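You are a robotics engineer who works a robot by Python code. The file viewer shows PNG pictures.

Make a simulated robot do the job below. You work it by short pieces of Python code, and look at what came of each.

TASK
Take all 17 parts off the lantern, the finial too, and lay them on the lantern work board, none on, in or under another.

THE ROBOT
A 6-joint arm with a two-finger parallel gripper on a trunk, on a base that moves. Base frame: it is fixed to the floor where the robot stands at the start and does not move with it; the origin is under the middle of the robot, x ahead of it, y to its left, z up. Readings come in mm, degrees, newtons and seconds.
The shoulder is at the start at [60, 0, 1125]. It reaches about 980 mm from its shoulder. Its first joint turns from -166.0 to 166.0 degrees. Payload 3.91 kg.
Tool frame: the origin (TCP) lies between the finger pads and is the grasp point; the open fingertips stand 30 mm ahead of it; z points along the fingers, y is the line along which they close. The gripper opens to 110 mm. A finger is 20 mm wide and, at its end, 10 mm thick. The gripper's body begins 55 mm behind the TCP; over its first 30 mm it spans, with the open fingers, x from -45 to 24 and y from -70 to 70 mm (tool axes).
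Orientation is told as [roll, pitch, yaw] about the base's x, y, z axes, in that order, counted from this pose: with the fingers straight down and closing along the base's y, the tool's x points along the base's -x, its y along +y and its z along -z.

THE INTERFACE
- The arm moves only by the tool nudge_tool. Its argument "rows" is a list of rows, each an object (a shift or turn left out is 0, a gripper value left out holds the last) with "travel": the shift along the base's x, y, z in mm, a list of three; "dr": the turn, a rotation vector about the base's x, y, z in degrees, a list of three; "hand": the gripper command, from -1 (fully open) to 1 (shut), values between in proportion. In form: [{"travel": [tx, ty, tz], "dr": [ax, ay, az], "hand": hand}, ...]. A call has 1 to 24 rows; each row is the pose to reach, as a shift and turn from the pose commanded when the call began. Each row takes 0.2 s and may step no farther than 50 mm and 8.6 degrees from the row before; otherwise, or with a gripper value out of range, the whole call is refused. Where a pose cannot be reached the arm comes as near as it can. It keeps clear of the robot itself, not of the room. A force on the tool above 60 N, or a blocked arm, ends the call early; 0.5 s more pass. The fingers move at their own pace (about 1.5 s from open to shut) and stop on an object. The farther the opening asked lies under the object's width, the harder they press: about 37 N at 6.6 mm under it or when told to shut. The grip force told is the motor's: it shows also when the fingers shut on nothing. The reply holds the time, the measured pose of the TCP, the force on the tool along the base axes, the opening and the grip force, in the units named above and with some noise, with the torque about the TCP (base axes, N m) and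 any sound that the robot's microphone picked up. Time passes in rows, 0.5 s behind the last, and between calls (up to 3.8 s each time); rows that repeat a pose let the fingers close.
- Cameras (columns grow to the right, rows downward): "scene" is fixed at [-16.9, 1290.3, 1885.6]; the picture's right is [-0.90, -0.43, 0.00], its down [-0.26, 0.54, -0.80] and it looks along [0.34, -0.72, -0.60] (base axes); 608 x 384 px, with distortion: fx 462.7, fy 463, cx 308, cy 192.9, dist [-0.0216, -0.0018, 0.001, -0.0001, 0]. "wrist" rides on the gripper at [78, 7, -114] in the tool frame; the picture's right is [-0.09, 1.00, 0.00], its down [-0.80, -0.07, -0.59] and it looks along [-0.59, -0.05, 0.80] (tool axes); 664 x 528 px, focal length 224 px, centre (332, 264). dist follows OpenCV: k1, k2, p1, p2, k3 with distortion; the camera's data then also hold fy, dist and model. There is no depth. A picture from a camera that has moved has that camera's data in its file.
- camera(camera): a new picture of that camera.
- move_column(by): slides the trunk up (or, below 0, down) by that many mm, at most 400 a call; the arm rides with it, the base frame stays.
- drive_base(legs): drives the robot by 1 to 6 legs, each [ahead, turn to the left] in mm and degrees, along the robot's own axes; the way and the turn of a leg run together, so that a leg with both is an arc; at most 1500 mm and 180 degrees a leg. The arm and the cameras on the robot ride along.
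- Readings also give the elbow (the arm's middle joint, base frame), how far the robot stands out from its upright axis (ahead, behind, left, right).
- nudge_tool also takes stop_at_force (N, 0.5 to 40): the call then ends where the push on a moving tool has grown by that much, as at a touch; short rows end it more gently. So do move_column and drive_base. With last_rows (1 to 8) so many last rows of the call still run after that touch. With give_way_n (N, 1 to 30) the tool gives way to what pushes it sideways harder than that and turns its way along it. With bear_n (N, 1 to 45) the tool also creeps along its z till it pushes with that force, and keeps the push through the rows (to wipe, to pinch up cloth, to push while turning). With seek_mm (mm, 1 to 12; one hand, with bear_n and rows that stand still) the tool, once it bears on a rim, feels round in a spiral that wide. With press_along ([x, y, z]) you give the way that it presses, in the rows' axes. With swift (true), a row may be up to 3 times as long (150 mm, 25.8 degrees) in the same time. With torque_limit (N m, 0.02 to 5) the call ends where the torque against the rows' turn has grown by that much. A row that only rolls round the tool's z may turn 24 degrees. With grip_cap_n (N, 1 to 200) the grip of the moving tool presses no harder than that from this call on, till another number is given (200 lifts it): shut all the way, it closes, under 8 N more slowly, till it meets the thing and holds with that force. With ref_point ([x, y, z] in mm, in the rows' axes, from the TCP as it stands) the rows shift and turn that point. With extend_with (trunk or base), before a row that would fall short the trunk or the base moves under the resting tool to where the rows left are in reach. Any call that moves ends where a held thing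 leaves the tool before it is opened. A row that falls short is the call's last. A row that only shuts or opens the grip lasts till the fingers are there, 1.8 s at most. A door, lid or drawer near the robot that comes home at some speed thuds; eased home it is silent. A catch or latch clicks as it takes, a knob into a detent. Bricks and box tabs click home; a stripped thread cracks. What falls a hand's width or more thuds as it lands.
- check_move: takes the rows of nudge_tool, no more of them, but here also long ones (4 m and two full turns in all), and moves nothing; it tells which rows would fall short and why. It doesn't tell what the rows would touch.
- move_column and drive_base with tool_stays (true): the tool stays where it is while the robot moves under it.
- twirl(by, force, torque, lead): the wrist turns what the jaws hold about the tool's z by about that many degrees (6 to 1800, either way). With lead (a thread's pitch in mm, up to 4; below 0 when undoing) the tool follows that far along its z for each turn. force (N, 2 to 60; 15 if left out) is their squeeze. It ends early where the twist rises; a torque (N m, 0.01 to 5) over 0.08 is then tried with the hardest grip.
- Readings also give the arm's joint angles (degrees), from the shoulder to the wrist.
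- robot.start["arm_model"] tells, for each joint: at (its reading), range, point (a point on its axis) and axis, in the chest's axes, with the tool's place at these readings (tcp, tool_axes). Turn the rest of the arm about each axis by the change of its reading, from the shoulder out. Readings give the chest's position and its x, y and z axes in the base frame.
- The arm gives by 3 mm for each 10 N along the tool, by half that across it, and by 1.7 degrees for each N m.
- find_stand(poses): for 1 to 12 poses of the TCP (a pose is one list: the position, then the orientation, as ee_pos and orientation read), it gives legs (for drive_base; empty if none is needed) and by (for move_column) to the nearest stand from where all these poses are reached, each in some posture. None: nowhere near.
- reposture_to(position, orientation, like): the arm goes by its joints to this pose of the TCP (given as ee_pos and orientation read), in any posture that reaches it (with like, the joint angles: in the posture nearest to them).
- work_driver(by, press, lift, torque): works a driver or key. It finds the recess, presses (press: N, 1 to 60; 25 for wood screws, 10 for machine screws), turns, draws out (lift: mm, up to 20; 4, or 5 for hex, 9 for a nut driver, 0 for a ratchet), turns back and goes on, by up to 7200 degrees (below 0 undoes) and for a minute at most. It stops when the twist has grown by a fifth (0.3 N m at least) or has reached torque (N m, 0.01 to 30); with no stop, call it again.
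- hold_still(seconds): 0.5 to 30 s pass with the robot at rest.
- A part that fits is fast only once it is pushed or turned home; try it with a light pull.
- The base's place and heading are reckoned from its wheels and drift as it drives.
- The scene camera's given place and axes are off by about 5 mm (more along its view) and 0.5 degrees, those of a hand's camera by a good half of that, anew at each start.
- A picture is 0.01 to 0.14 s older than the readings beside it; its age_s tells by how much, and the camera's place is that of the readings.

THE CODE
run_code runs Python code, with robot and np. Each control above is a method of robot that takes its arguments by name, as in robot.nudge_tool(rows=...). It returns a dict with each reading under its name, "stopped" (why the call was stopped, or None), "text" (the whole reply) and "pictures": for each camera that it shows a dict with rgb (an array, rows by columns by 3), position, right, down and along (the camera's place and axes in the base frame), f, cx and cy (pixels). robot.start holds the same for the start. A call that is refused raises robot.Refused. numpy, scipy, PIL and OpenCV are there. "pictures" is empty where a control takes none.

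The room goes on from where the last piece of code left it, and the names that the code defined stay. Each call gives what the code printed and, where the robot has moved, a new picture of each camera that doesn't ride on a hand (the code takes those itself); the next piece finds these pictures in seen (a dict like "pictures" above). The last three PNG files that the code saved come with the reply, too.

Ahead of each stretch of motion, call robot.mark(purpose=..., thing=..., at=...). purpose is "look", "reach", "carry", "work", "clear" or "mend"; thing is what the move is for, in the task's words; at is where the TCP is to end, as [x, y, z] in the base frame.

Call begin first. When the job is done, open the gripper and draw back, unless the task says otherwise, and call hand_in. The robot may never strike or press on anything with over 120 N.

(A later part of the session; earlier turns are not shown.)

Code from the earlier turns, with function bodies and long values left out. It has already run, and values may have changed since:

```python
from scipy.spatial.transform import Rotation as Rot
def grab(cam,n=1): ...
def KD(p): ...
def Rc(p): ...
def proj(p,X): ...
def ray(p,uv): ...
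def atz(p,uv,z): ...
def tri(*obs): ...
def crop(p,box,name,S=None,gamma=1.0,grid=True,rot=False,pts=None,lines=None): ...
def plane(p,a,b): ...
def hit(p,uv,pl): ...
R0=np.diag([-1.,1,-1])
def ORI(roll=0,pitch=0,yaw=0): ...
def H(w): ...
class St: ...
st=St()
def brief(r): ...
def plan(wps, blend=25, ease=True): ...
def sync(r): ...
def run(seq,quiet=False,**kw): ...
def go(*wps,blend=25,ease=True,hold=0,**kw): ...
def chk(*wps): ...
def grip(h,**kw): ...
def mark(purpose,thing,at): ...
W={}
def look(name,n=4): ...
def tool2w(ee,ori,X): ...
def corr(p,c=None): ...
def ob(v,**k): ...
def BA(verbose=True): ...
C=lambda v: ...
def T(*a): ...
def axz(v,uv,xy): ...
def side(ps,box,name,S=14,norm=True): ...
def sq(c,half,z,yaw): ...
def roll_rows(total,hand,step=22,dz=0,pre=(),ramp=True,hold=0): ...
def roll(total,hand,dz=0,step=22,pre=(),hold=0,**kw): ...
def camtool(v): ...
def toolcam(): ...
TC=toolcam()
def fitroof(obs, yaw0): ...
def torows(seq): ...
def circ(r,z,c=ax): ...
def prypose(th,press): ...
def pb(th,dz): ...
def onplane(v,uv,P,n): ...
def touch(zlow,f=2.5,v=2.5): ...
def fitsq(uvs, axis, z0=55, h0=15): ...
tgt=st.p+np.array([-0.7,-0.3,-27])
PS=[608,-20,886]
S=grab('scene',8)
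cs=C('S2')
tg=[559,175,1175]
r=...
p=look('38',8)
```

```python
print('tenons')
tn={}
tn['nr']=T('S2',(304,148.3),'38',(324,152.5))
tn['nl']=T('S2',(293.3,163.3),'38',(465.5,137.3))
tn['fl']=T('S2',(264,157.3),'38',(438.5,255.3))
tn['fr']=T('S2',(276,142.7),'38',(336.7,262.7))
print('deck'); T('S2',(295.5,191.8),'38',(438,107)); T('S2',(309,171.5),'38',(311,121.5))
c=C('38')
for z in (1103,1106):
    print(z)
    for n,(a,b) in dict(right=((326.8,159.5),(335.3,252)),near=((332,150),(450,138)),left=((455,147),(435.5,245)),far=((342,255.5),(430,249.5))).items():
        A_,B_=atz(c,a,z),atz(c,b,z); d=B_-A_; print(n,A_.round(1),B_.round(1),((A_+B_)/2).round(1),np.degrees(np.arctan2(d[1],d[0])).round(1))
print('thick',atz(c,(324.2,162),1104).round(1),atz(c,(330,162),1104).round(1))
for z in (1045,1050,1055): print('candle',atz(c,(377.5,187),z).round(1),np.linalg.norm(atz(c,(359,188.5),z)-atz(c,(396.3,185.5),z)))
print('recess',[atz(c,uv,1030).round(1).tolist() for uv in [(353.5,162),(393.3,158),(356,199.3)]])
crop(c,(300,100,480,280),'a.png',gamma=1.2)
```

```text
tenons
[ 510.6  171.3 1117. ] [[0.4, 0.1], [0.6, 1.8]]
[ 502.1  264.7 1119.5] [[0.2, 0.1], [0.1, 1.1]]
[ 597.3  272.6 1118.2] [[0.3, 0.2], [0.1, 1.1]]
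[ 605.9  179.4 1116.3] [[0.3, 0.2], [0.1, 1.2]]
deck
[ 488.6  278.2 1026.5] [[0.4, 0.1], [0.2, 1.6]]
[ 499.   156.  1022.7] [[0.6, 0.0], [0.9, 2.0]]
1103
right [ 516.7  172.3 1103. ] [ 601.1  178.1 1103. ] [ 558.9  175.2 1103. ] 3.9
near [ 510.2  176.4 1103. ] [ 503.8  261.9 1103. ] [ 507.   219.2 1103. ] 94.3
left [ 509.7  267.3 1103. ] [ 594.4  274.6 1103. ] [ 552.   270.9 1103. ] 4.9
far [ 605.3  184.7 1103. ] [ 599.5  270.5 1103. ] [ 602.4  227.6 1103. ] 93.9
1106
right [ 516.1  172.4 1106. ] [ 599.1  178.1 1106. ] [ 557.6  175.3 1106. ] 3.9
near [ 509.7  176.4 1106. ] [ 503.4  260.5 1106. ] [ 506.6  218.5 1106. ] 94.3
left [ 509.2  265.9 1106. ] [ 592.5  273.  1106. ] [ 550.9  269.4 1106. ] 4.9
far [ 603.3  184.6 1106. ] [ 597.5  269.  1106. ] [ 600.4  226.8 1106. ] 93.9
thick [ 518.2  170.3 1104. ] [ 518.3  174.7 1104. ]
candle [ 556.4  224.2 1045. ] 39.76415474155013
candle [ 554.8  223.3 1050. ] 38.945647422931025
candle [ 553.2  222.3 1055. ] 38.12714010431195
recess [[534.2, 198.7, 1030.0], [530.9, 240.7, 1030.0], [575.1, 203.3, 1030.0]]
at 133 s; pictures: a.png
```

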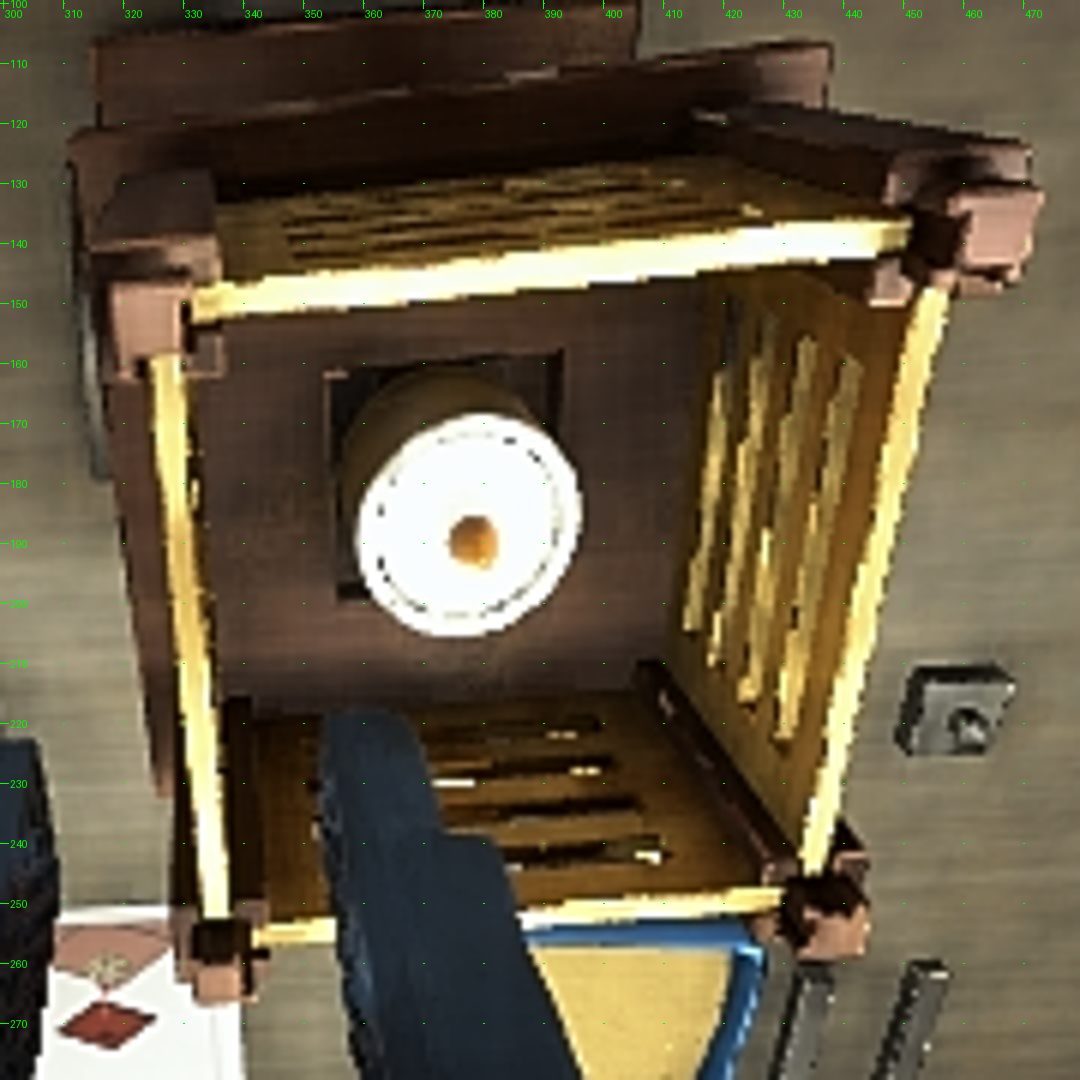

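```python
BO=np.array([468.,-258.]); BY=2.4; bu=np.array([np.cos(np.radians(BY)),np.sin(np.radians(BY)),0]); bv=np.array([-bu[1],bu[0],0]); ZB=852.
def B(u,v,z=0): return np.array([*BO,ZB])+u*bu+v*bv+[0,0,z]
def tz(R): return R.as_matrix()@R0@np.array([0,0,1.])
def laypose(u,v,side,L=93,th=47,z=0):
    R=ORI(roll=-side*th,yaw=BY); return B(u,v,z)-L*tz(R),R
LAY=[(58,568,1),(58,658,1),(58,934,-1),(58,844,-1)]
for u,v,s in LAY:
    P,R=laypose(u,v,s); P2=P+s*bv*35+[0,0,-5]
    print(u,v,s,P.round(),end=' '); chk(dict(p=[530,400,1200],R=ORI(roll=-s*20,yaw=3)),dict(p=P+[0,0,100],R=R),dict(p=P),dict(p=P2),dict(p=P2+[0,0,60]))
tg=np.array([558.0,175.3,1120])
mark('reach','right panel',tg)
r=go(dict(p=tg,R=ORI(yaw=4),h=H(18),v=18))
p=look('39',4); crop(p,(250,120,480,310),'a.png',gamma=.9)
```

```text
58 568 1 [499. 380. 915.] every row is in reach
58 658 1 [496. 470. 915.] would fall short: row 13, 14, 15 (row 13: joint 5 at its end (1 is at the shoulder); short by 4.0 mm and 0.0 degrees; no clear posture reaches the last pose from here; it does with the base 200.0 mm ahead and 0.0 to the left; it does with the tool turned by [30.0, 1.0, 0.0] degrees about the base axes; with extend_with the robot looks for a place from which the rows are in reach)
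58 934 -1 [490. 610. 915.] every row is in reach
58 844 -1 [493. 520. 915.] every row is in reach
t 135.0 pos [558.3, 175.7, 1122.2] ori [-0.2, -0.1, 4.0] F [0.0, -0.2, -0.4] Tq [0.0, -0.02, 0.02] w 17.8 gf 0.0 stop None
   joint angles: [-19.5, 22.7, 0.0, 97.5, -0.2, 59.8, 15.6] | joints allow a turn about the tool's z of: [150.0, -180.0] | trunk travel left (down, up): [-550.0, 60.0]
at 135 s; pictures: scene, a.png
```

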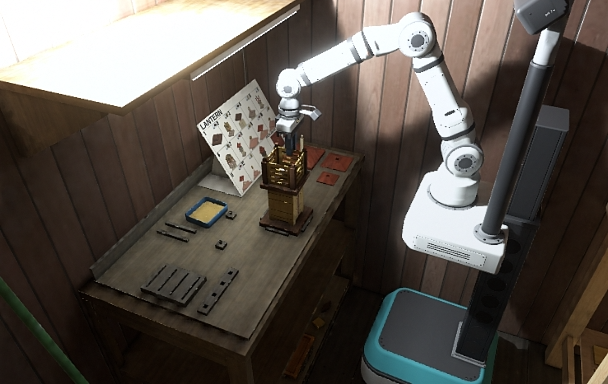

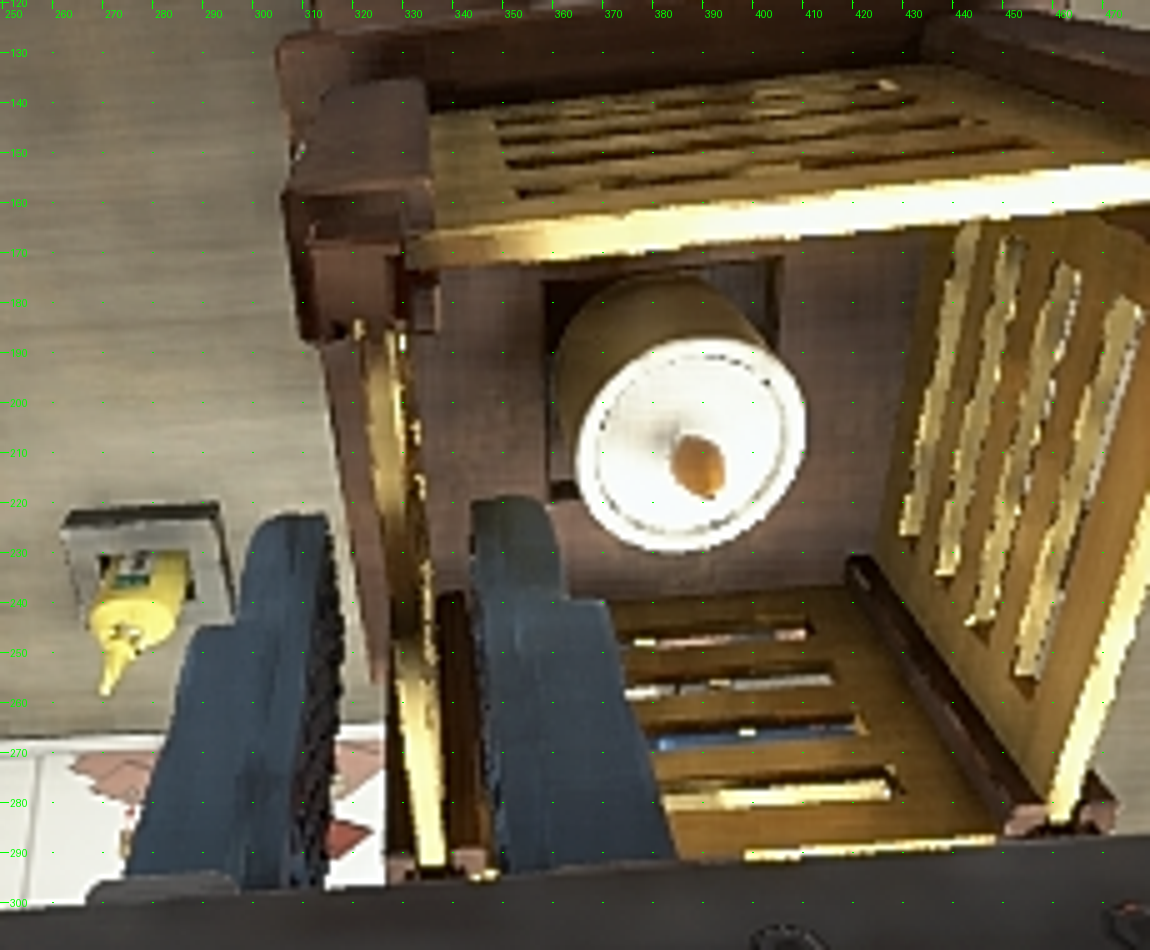

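```python
T('38',(314.5,140.5),'39',(306.3,159)); T('38',(377.5,187),'39',(387.7,208.7)); T('38',(353.5,162),'39',(357.8,175.5)); T('38',(393.3,158),'39',(406,171)); T('38',(311,122.5),'39',(305,129))
r=grip(1.,grip_cap_n=25)
mark('work','right panel',st.p+[0,0,100])
r=go(dict(p=st.p+[0,0,20],v=5),stop_at_force=6,ease=False,hold=2)
p=look('40',4); crop(p,(250,120,480,310),'a.png',gamma=.9)
S=grab('scene',8); crop(S,(245,110,325,220),'c.png',gamma=.6)
```

```text
[ 501.6  165.8 1122.1] [[1.0, 0.5], [-1.5, -0.7]]
[ 547.4  218.9 1073.2] [[0.1, -0.1], [-0.2, 0.1]]
[ 531.   198.  1044.2] [[0.5, -0.2], [-0.6, 0.2]]
[ 528.7  237.8 1041.5] [[-0.1, 0.1], [0.1, -0.1]]
[ 497.7  157.2 1037.7] [[0.8, 0.7], [-1.0, -0.9]]
t 135.7 pos [558.5, 175.6, 1121.9] ori [-0.1, 0.2, 3.9] F [0.4, 0.2, 0.7] Tq [0.01, -0.07, 0.0] w 3.2 gf 25.4 stop None
   mean force: [0.24, -0.19, 0.27] | joint angles: [-19.5, 22.8, 0.0, 97.3, -0.2, 60.2, 15.6] | joints allow a turn about the tool's z of: [150.0, -180.0] | trunk travel left (down, up): [-550.0, 60.0]
t 137.1 pos [558.1, 176.0, 1140.6] ori [-0.1, 0.2, 3.9] F [-0.1, 0.8, -0.7] Tq [-0.03, -0.01, 0.03] w 3.2 gf 22.5 stop None
   mean force: [-0.11, 0.41, 0.29] | joint angles: [-19.5, 21.6, 0.0, 95.8, -0.2, 62.8, 15.6] | joints allow a turn about the tool's z of: [150.0, -180.0] | trunk travel left (down, up): [-550.0, 60.0]
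at 137 s; pictures: scene, a.png, c.png
```

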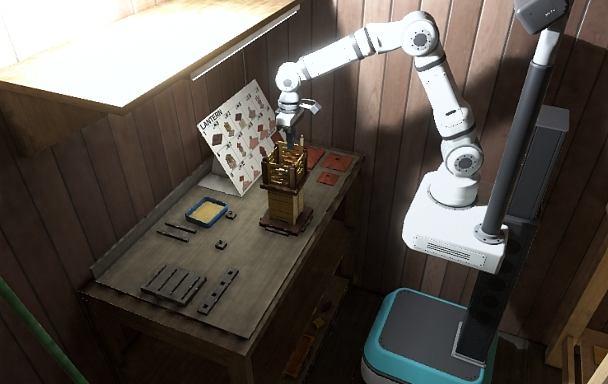

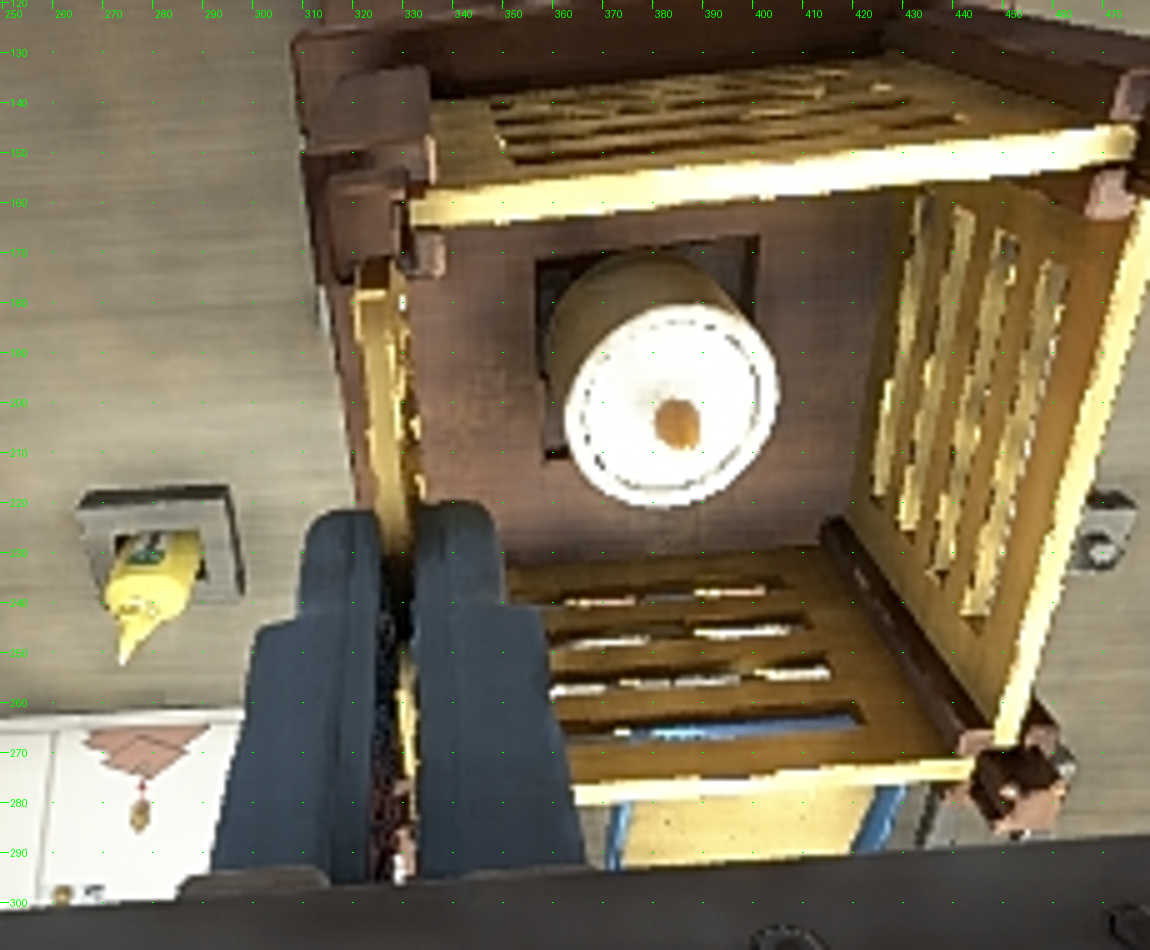

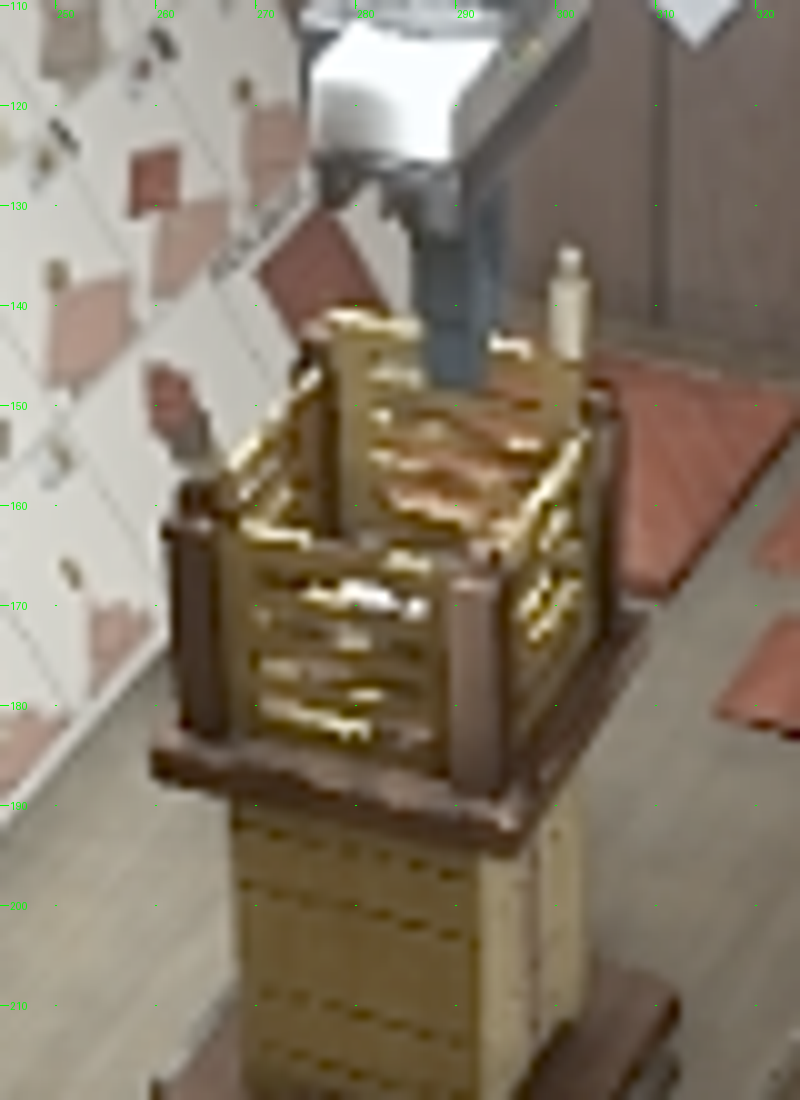

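```python
u,v,s=LAY[0]; P,R=laypose(u,v+2,s)
mark('carry','right panel',P)
r=go(dict(p=[*st.p[:2],1205],v=16),dict(p=[*st.p[:2],1232],v=22,b=15),dict(p=[530,400,1225],R=ORI(roll=-12,yaw=3),v=45),dict(p=P+[0,25,110],R=R,v=48),dict(p=P+[0,0,16],v=30),blend=40)
r=touch(P[2]-18,f=2.2,v=3)
p=look('41',4); crop(p,(100,40,560,310),'a.png',gamma=.8)
S=grab('scene',8); crop(S,(180,160,320,290),'c.png',gamma=.6)
```

```text
t 141.4 pos [499.2, 381.0, 932.8] ori [-47.3, 0.1, 2.5] F [0.7, 0.1, 0.2] Tq [0.04, -0.01, -0.01] w 3.2 gf 22.3 stop None
   joint angles: [-51.0, 62.9, 0.0, 65.8, -29.1, 90.3, 58.8] | joints allow a turn about the tool's z of: [110.0, -230.0] | trunk travel left (down, up): [-550.0, 60.0]
t 143.3 pos [500.0, 381.7, 917.7] ori [-47.2, 0.1, 2.5] F [-0.1, -0.3, -0.2] Tq [0.02, 0.0, 0.0] w 3.2 gf 22.1 stop stopped in row 7: the force on the tool changed by as much as was asked; the commanded pose now lies on the row's line, as far along as the tool got
   joint angles: [-50.9, 64.3, 0.0, 65.3, -29.2, 89.4, 59.2] | joints allow a turn about the tool's z of: [110.0, -230.0] | trunk travel left (down, up): [-550.0, 60.0] | stopped in row 7: the force on the tool changed by as much as was asked; the commanded pose now lies on the row's line, as far along as the tool got
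at 143 s; pictures: scene, a.png, c.png
```

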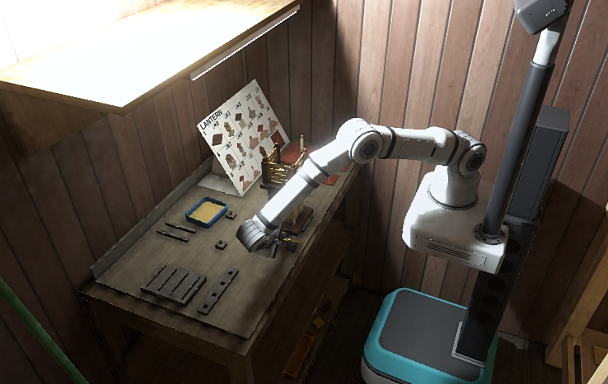

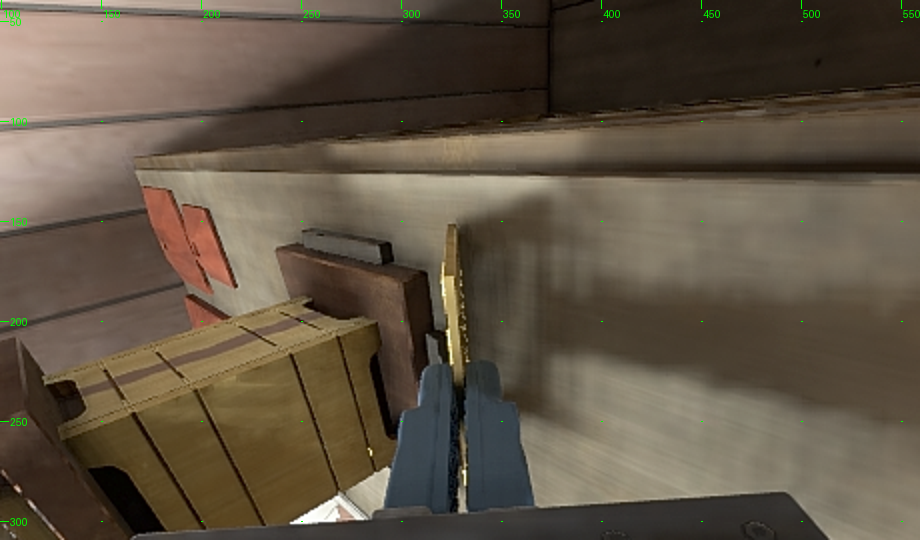

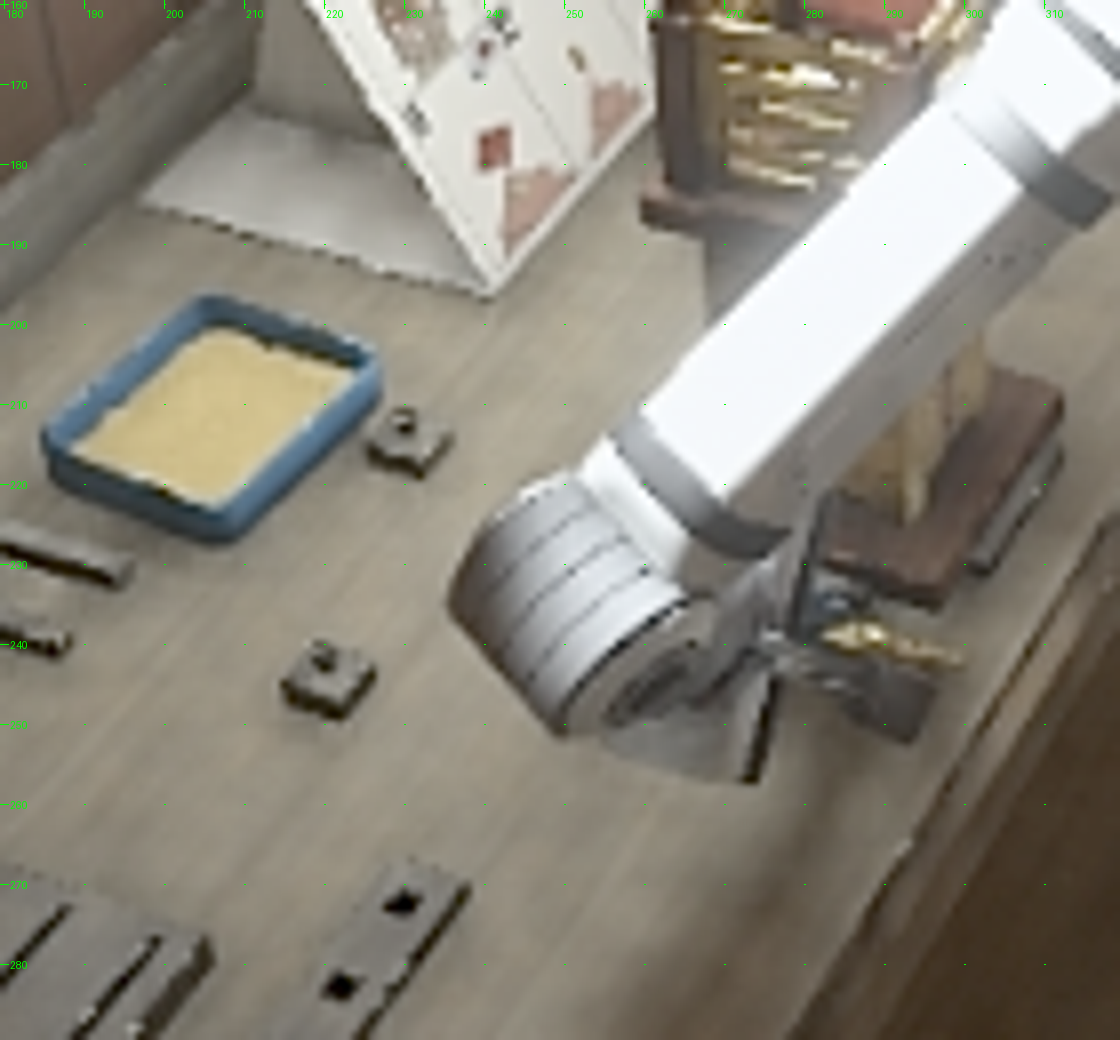

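```python
def letdown(s,w=60,down=8.5,back=26):
    p0=st.p.copy(); R=st.R
    seq=[(p0,R,H(15)),(p0,R,H(30)),(p0,R,H(45)),(p0,R,H(w)),(p0+[0,0,-2],R,H(w)),(p0+s*bv*1+[0,0,-5.5],R,H(w)),(p0+s*bv*4+[0,0,-down],R,H(w)),(p0+s*bv*9+[0,0,-down],R,H(w)),(p0+s*bv*15+[0,0,-down],R,H(w)),(p0+s*bv*21+[0,0,-down+1],R,H(w)),(p0+s*bv*back+[0,0,-down+5],R,H(w))]
    return seq
mark('carry','right panel',st.p+bv*26+[0,0,-3.5])
r=run(letdown(1),stop_at_force=8)
p=look('42',4); crop(p,(100,40,560,310),'a.png',gamma=.8)
```

```text
t 147.2 pos [496.8, 407.7, 913.0] ori [-47.3, 0.1, 2.5] F [0.6, 0.7, -0.6] Tq [0.02, 0.05, 0.0] w 60.1 gf 0.0 stop None
   joint angles: [-52.3, 67.8, 0.0, 58.5, -28.3, 92.9, 58.5] | joints allow a turn about the tool's z of: [110.0, -230.0] | trunk travel left (down, up): [-550.0, 60.0]
at 147 s; pictures: scene, a.png
```

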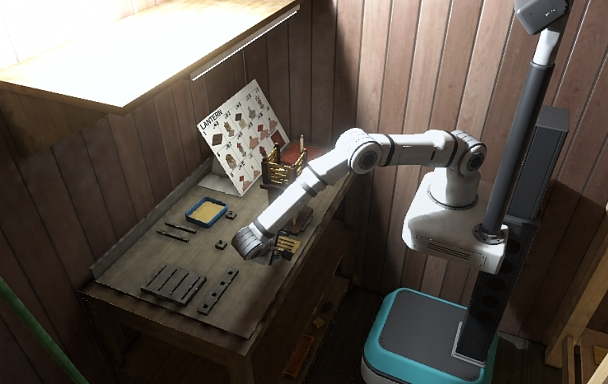

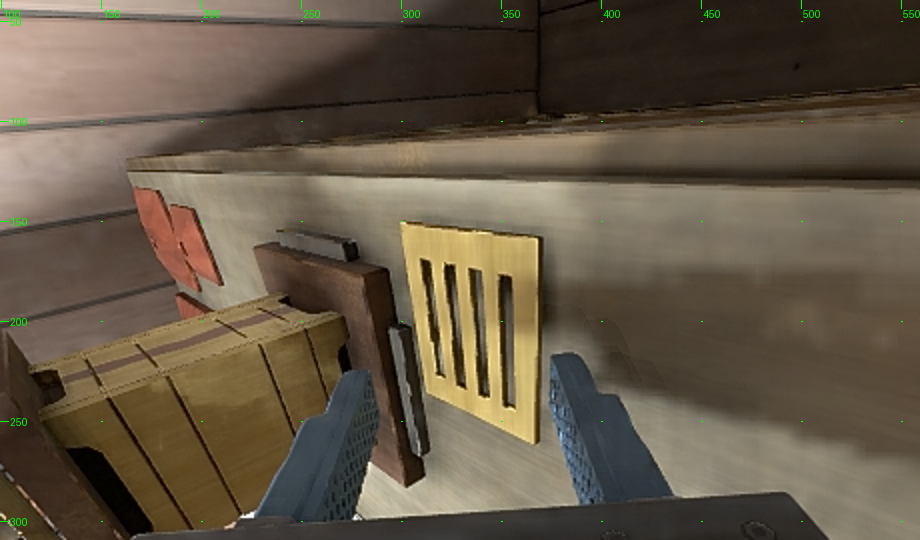

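```python
def UV(X): d=np.array(X)-B(0,0); return np.array([d@bu,d@bv,d[2]]).round(1)
print([UV(atz(C('42'),uv,856)).tolist() for uv in [(300,150.5),(369,158),(367,261),(312.5,233.5)]])
CY=4.3; CC=np.array([554.2,222.5,0]); cu=np.array([np.cos(np.radians(CY)),np.sin(np.radians(CY)),0]); cv_=np.array([-cu[1],cu[0],0])
tg=CC+47.3*cv_+[0,0,1150]; print(tg)
mark('reach','left panel',tg)
r=go(dict(p=st.p+[0,0,90],R=ORI(roll=-35,yaw=2.4),h=H(45),v=40),dict(p=[525,385,1190],R=ORI(roll=-8,yaw=4),h=H(25),v=48),dict(p=tg+[0,0,45],R=ORI(yaw=4.6),h=H(20),v=40),dict(p=tg,v=20),blend=40)
p=look('43',4); crop(p,(190,110,440,310),'a.png',gamma=.9,lines=[[CC+47.3*cv_+cu*42+[0,0,1105],CC+47.3*cv_-cu*42+[0,0,1105]]] if False else None)
```

```text
[[13.8, 567.6, 4.0], [12.8, 646.6, 4.0], [98.4, 646.1, 4.0], [98.0, 567.4, 4.0]]
[ 550.65350622  269.66685682 1150.        ]
t 150.1 pos [548.7, 271.5, 1148.6] ori [-0.4, 0.3, 5.0] F [0.5, 0.1, -0.3] Tq [0.01, 0.01, -0.02] w 19.5 gf 0.0 stop None
   joint angles: [-29.1, 25.6, 0.0, 88.3, -0.2, 66.5, 24.3] | joints allow a turn about the tool's z of: [140.0, -190.0] | trunk travel left (down, up): [-550.0, 60.0]
at 150 s; pictures: scene, a.png
```

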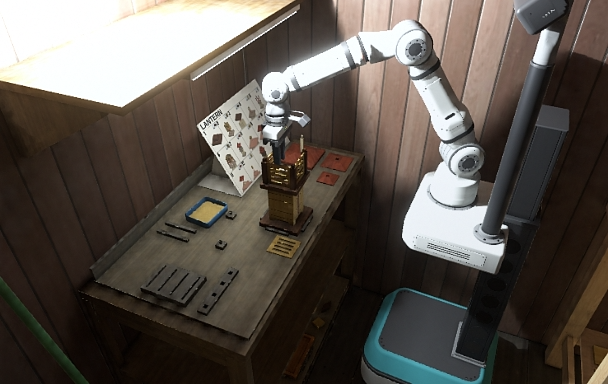

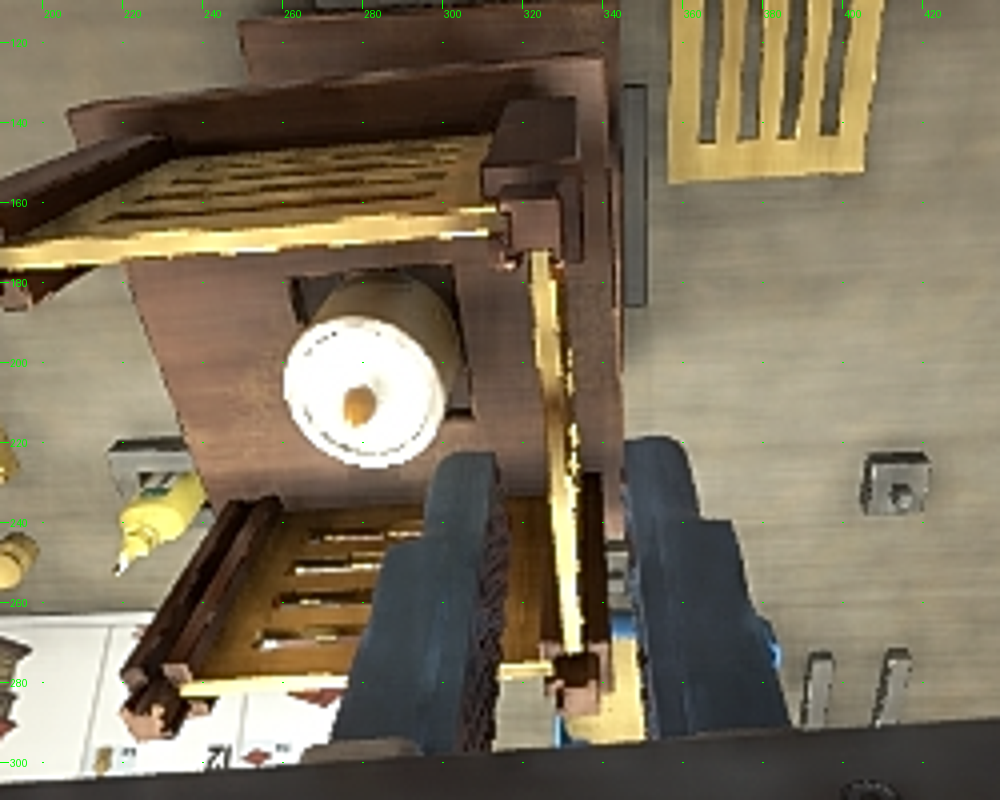

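```python
def t2w(X): return st.p+st.R.as_matrix()@R0@np.array(X,float)
def edge(a,b,zt):
    A_,B_=atz(TC,a,zt),atz(TC,b,zt); d=A_-B_; m=(A_+B_)/2
    yaw=np.degrees(np.arctan2(d[1],d[0])); print('tool',A_.round(1),B_.round(1),m.round(1),round(yaw,1)); return m,yaw
m,dy=edge((324.8,173),(332.7,272),43.6)
T('38',(377.5,187),'43',(280.5,207)); T('38',(353.5,162),'43',(262,179)); T('38',(393.3,158),'43',(303,175.5)); T('38',(311,122.5),'43',(206,136.5));T('38',(438,107),'43',(340.5,123.5)); T('38',(465.5,137.3),'43',(322.3,165.5)); T('38',(378.5,189.5),'43',(279,211))
LAY[1]=(58,660,1)
P,R=laypose(*LAY[1],L=94.3,th=45); P2=P+bv*27+[0,0,-5]
chk(dict(p=[530,420,1225],R=ORI(roll=-12,yaw=3)),dict(p=P+[0,0,100],R=R),dict(p=P),dict(p=P2),dict(p=P2+[0,-15,90],R=ORI(roll=-30,yaw=2.4)))
```

```text
tool [37.6  0.7 43.6] [-47.   -1.1  43.6] [-4.7 -0.2 43.6] 1.2
[ 553.3  222.1 1057.1] [[0.1, 0.7], [-0.2, -0.7]]
[ 536.1  199.3 1024.9] [[0.1, 0.8], [-0.2, -0.9]]
[ 532.5  241.8 1026. ] [[0.1, 0.8], [-0.2, -0.8]]
[ 498.1  155.6 1027.2] [[0.1, 0.4], [-0.1, -0.4]]
[ 488.1  279.  1023.3] [[-0.1, 0.8], [-0.1, -0.9]]
[ 502.5  265.8 1117.3] [[-0.1, 1.5], [-0.3, -1.6]]
[ 553.7  222.  1064.7] [[0.2, 1.1], [-0.3, -1.1]]
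every row is in reach
at 150 s; pictures: scene
```

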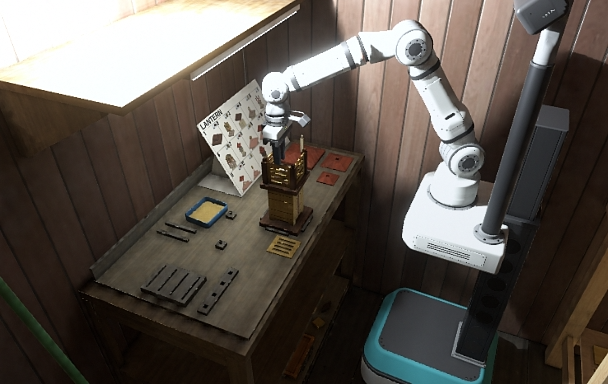

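```python
tg=t2w([-3,-1.25,0]); tg[2]=1121
mark('reach','left panel',tg)
r=go(dict(p=tg,R=ORI(yaw=3.8),h=H(15),v=14))
r=grip(1.,grip_cap_n=25)
assert 2<r['grip_width']<5
P,R=laypose(*LAY[1],L=94.3,th=45)
mark('carry','left panel',P)
r=go(dict(p=[*st.p[:2],1135],v=7),dict(p=[*st.p[:2],1205],v=16),dict(p=[*st.p[:2],1228],v=22,b=12),dict(p=[525,400,1200],R=ORI(roll=-14,yaw=3),v=45),dict(p=P+[0,0,100],R=R,v=48),dict(p=P+[0,0,12],v=30),blend=35)
r=touch(P[2]-12,f=2.2,v=3)
p=look('44',4); crop(p,(100,40,560,310),'a.png',gamma=.8)
if r['stopped'] and abs(r['ee_pos'][2]-P[2])<6:
    r=run(letdown(1,down=10),stop_at_force=8)
    p=look('45',4); crop(p,(100,40,560,310),'b.png',gamma=.8)
```

```text
t 151.1 pos [553.2, 267.9, 1120.4] ori [-0.4, 0.3, 3.9] F [-1.4, -0.3, -0.1] Tq [-0.02, 0.01, 0.0] w 15.9 gf 0.1 stop None
   joint angles: [-28.7, 27.3, 0.0, 90.3, -0.2, 62.8, 24.8] | joints allow a turn about the tool's z of: [140.0, -190.0] | trunk travel left (down, up): [-550.0, 60.0]
t 152.4 pos [552.4, 269.6, 1120.9] ori [-0.3, 0.3, 4.1] F [0.6, -0.5, 1.2] Tq [0.01, -0.01, -0.02] w 3.1 gf 22.4 stop None
   mean force: [-0.21, 0.26, 0.51] | joint angles: [-28.7, 27.3, 0.0, 90.2, -0.1, 62.9, 24.8] | joints allow a turn about the tool's z of: [140.0, -190.0] | trunk travel left (down, up): [-550.0, 60.0]
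t 156.8 pos [493.3, 469.7, 930.1] ori [-45.3, 0.4, 2.5] F [0.3, -0.1, 0.0] Tq [0.01, 0.04, 0.0] w 3.1 gf 22.6 stop None
   joint angles: [-55.1, 75.5, 0.0, 38.1, -26.2, 103.7, 54.8] | joints allow a turn about the tool's z of: [110.0, -220.0] | trunk travel left (down, up): [-550.0, 60.0]
t 158.4 pos [494.3, 470.6, 919.2] ori [-45.4, 0.4, 2.6] F [-1.0, -0.6, 0.1] Tq [-0.02, -0.03, 0.02] w 3.1 gf 23.5 stop stopped in row 6: the force on the tool changed by as much as was asked; the commanded pose now lies on the row's line, as far along as the tool got
   joint angles: [-55.2, 76.7, 0.0, 37.4, -26.1, 103.4, 55.1] | joints allow a turn about the tool's z of: [110.0, -220.0] | trunk travel left (down, up): [-550.0, 60.0] | stopped in row 6: the force on the tool changed by as much as was asked; the commanded pose now lies on the row's line, as far along as the tool got
t 162.2 pos [493.3, 496.4, 913.8] ori [-45.2, 0.1, 2.5] F [-0.1, -0.2, 0.5] Tq [-0.01, 0.0, 0.0] w 59.9 gf 0.0 stop None
   joint angles: [-56.4, 89.5, 0.0, 11.9, -27.5, 115.0, 50.3] | joints allow a turn about the tool's z of: [120.0, -220.0] | trunk travel left (down, up): [-550.0, 60.0]
at 162 s; pictures: scene, a.png, b.png
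```

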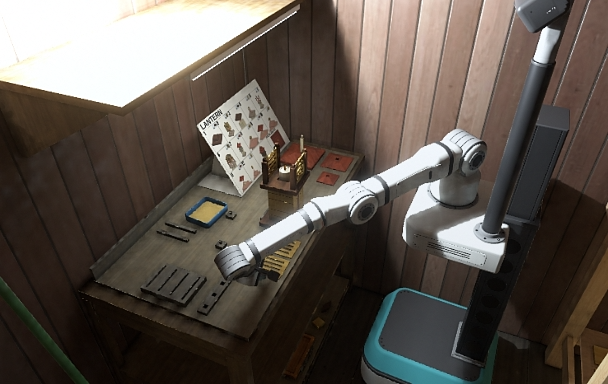

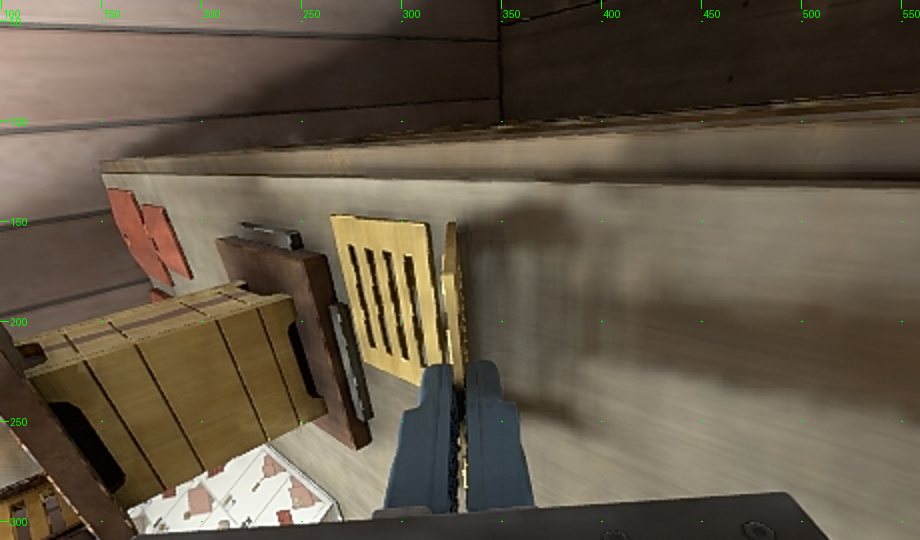

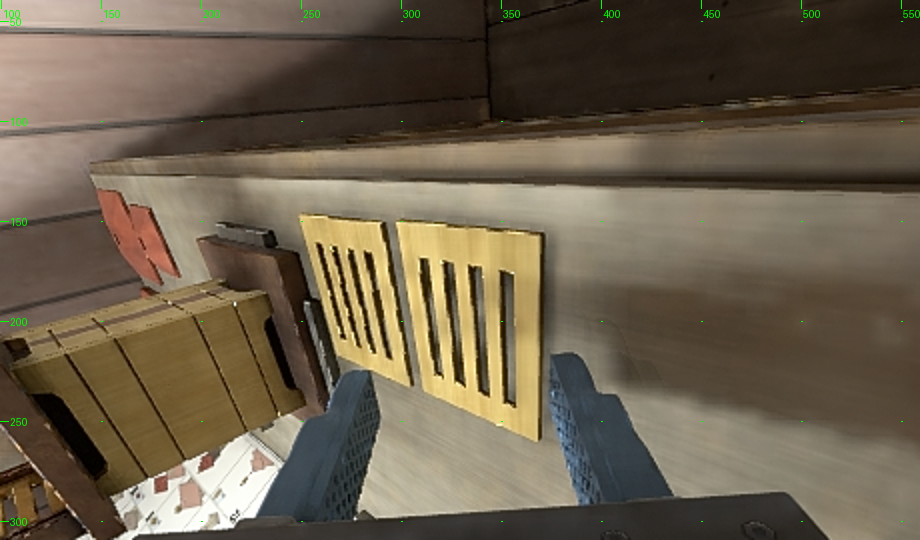

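```python
print([UV(atz(C('45'),uv,856)).tolist() for uv in [(297.5,149),(371,156),(369,259),(311,233.5)]])
tg=CC-47.3*cu+[0,0,1150]; print(tg)
wp=[dict(p=st.p+[0,-20,85],R=ORI(roll=-30,yaw=8),h=H(45),v=40),dict(p=[505,350,1195],R=ORI(roll=-4,yaw=55),h=H(25),v=48),dict(p=tg+[0,0,45],R=ORI(yaw=94),h=H(20),v=40),dict(p=tg,v=20)]
chk(*wp)
mark('reach','front panel',tg)
r=go(*wp,blend=40)
p=look('46',4); crop(p,(190,110,440,310),'a.png',gamma=.9)
```

```text
[[11.8, 657.3, 4.0], [11.2, 737.9, 4.0], [95.8, 737.9, 4.0], [96.7, 657.6, 4.0]]
[ 507.03314318  218.95350622 1150.        ]
every row is in reach
t 166.1 pos [506.3, 217.6, 1150.3] ori [-0.1, 0.2, 94.0] F [0.4, 0.2, 0.1] Tq [0.03, 0.01, -0.01] w 21.4 gf 0.1 stop None
   joint angles: [-26.2, 17.2, 0.0, 101.5, -0.3, 61.2, -67.6] | joints allow a turn about the tool's z of: [240.0, -100.0] | trunk travel left (down, up): [-554.0, 56.0]
at 166 s; pictures: scene, a.png
```

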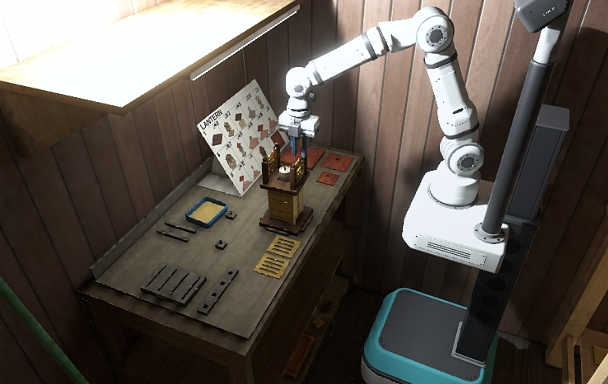

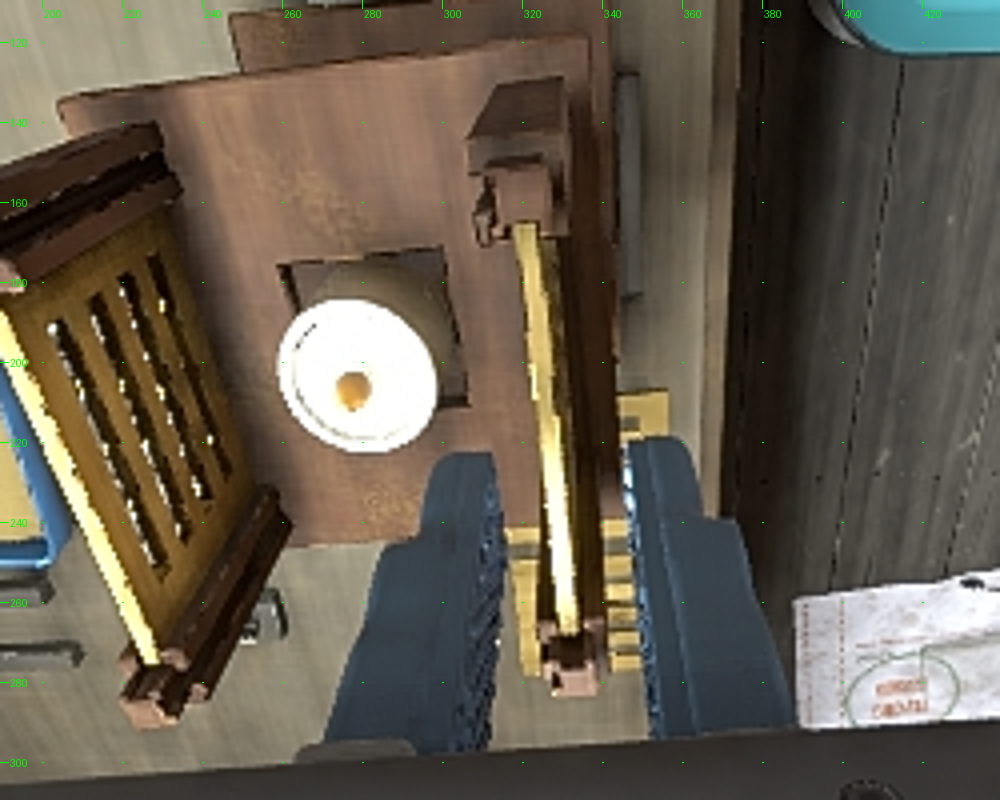

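```python
def lean(d,th,yaw): return Rot.from_rotvec(np.cross([0,0,1.],d)*np.radians(th))*ORI(yaw=yaw)
def letdown(d,w=60,down=10,back=26):
    p0=st.p.copy(); R=st.R; Z=np.array([0,0,1.])
    return [(p0,R,H(20)),(p0,R,H(40)),(p0,R,H(w)),(p0-2*Z,R,H(w)),(p0+d*1-6*Z,R,H(w)),(p0+d*4-down*Z,R,H(w)),(p0+d*9-down*Z,R,H(w)),(p0+d*15-down*Z,R,H(w)),(p0+d*21-(down-1)*Z,R,H(w)),(p0+d*back-(down-5)*Z,R,H(w))]
m,dy=edge((320.8,166),(331.3,267.5),45.3)
R=lean(-bu,45,92.4); P=B(104,892)-94.3*tz(R); print(P)
tg=t2w([m[0]+1.5,m[1]-1.05,0]); tg[2]=1121
wp=[dict(p=[*tg[:2],1135],v=7),dict(p=[*tg[:2],1205],v=16),dict(p=[*tg[:2],1228],v=22,b=12),dict(p=[490,440,1200],R=lean(-bu,15,93),v=48),dict(p=P+[0,0,100],R=R,v=48),dict(p=P+[0,0,12],v=30)]
chk(*wp[2:],dict(p=P-bu*27+[0,0,-10]))
mark('reach','front panel',tg)
r=go(dict(p=tg,R=ORI(yaw=94-dy+0.3),h=H(15),v=14))
r=grip(1.,grip_cap_n=25)
assert 2<r['grip_width']<5
mark('carry','front panel',P)
r=go(*wp,blend=35)
r=touch(P[2]-12,f=2.2,v=3)
p=look('47',4); crop(p,(100,40,560,310),'a.png',gamma=.8)
if r['stopped'] and abs(r['ee_pos'][2]-P[2])<6:
    r=run(letdown(-bu),stop_at_force=8)
    p=look('48',4); crop(p,(100,40,560,310),'b.png',gamma=.8)
```

```text
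tool [41.9 -1.6 45.3] [-43.1  -2.   45.3] [-0.6 -1.8 45.3] 0.3
[467.93401158 634.78035675 918.68016947]
every row is in reach
t 167.4 pos [509.7, 219.6, 1121.5] ori [-0.1, 0.2, 94.1] F [0.6, 0.7, 0.7] Tq [0.01, -0.02, 0.02] w 15.3 gf 0.1 stop None
   joint angles: [-26.1, 19.3, 0.0, 103.3, -0.3, 57.3, -67.7] | joints allow a turn about the tool's z of: [240.0, -100.0] | trunk travel left (down, up): [-554.0, 56.0]
t 168.8 pos [509.9, 219.7, 1121.4] ori [-0.1, 0.2, 94.1] F [-0.3, 0.4, 0.0] Tq [0.0, -0.04, 0.0] w 3.0 gf 22.7 stop None
   mean force: [-0.22, -0.29, 0.03] | joint angles: [-26.1, 19.3, 0.0, 103.3, -0.3, 57.4, -67.7] | joints allow a turn about the tool's z of: [240.0, -100.0] | trunk travel left (down, up): [-554.0, 56.0]
t 173.7 pos [467.8, 635.5, 931.3] ori [-45.2, 0.5, 92.3] F [0.6, 0.2, -0.1] Tq [0.02, 0.01, -0.01] w 3.0 gf 23.4 stop None
   joint angles: [-67.4, 62.4, 0.0, 66.8, -60.9, 47.7, 16.9] | joints allow a turn about the tool's z of: [150.0, -190.0] | trunk travel left (down, up): [-554.0, 56.0]
t 175.4 pos [468.9, 635.5, 920.2] ori [-45.3, 0.2, 92.3] F [-1.8, -1.1, 1.2] Tq [0.06, -0.04, 0.0] w 3.0 gf 22.4 stop stopped in row 6: the force on the tool changed by as much as was asked; the commanded pose now lies on the row's line, as far along as the tool got
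   joint angles: [-67.4, 63.6, 0.0, 66.5, -61.9, 47.2, 18.4] | joints allow a turn about the tool's z of: [150.0, -190.0] | trunk travel left (down, up): [-554.0, 56.0] | stopped in row 6: the force on the tool changed by as much as was asked; the commanded pose now lies on the row's line, as far along as the tool got
t 178.5 pos [442.5, 635.0, 912.9] ori [-45.3, 0.2, 92.3] F [-0.4, -1.7, 0.0] Tq [-0.01, 0.02, 0.0] w 60.0 gf 0.0 stop None
   joint angles: [-69.4, 62.7, 0.0, 69.5, -63.0, 47.5, 21.9] | joints allow a turn about the tool's z of: [150.0, -190.0] | trunk travel left (down, up): [-554.0, 56.0]
at 179 s; pictures: scene, a.png, b.png
```

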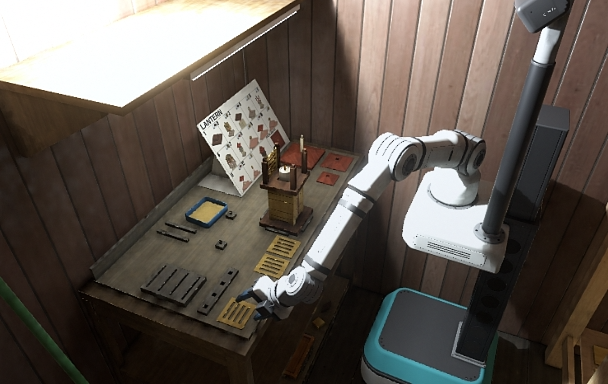

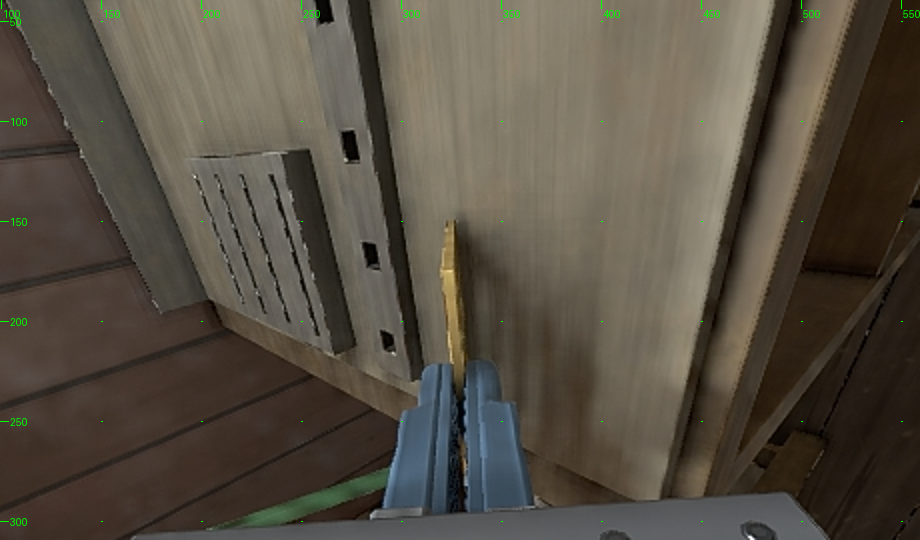

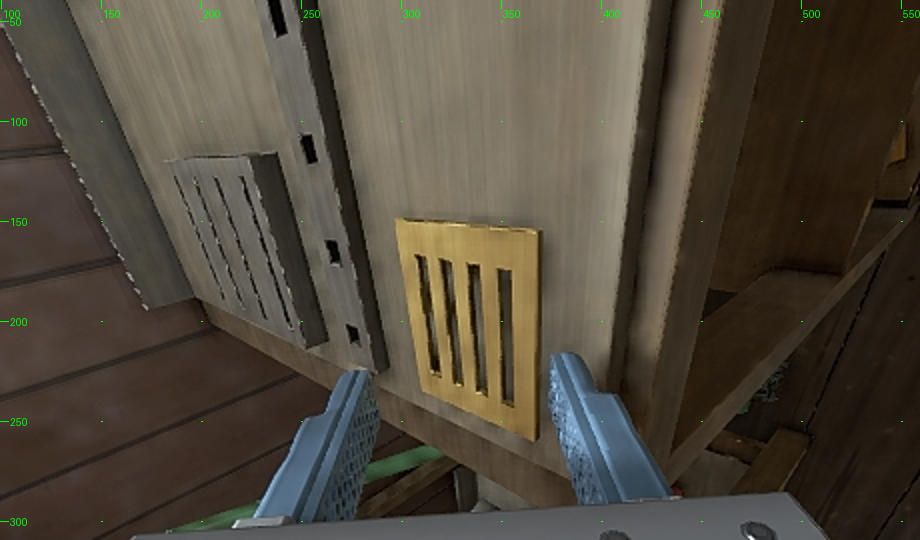

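```python
print([UV(atz(C('48'),uv,856)).tolist() for uv in [(296.5,148.5),(369,154.5),(367,259),(310,234)]])
tg=CC+47.3*cu+[0,0,1150]; print(tg)
wp=[dict(p=st.p+[0,-10,85],R=lean(-bu,35,92.4),h=H(45),v=40),dict(p=[550,400,1180],R=lean(-bu,8,94),h=H(25),v=48),dict(p=tg+[0,0,35],R=ORI(yaw=94),h=H(20),v=40),dict(p=tg,v=20)]
chk(*wp)
mark('reach','rear panel',tg)
r=go(*wp,blend=35)
p=look('49',4); crop(p,(230,110,480,310),'a.png',gamma=.9)
```

```text
[[104.6, 847.6, 4.0], [24.2, 846.9, 4.0], [25.1, 932.7, 4.0], [105.1, 933.8, 4.0]]
[ 601.36685682  226.04649378 1150.        ]
every row is in reach
t 182.3 pos [600.9, 225.4, 1148.7] ori [-0.3, 0.0, 94.3] F [0.4, 0.6, -0.8] Tq [-0.03, 0.03, -0.04] w 19.7 gf 0.0 stop None
   joint angles: [-22.7, 29.3, 0.0, 83.0, -0.1, 67.6, -71.6] | joints allow a turn about the tool's z of: [240.0, -100.0] | trunk travel left (down, up): [-554.0, 56.0]
at 182 s; pictures: scene, a.png
```

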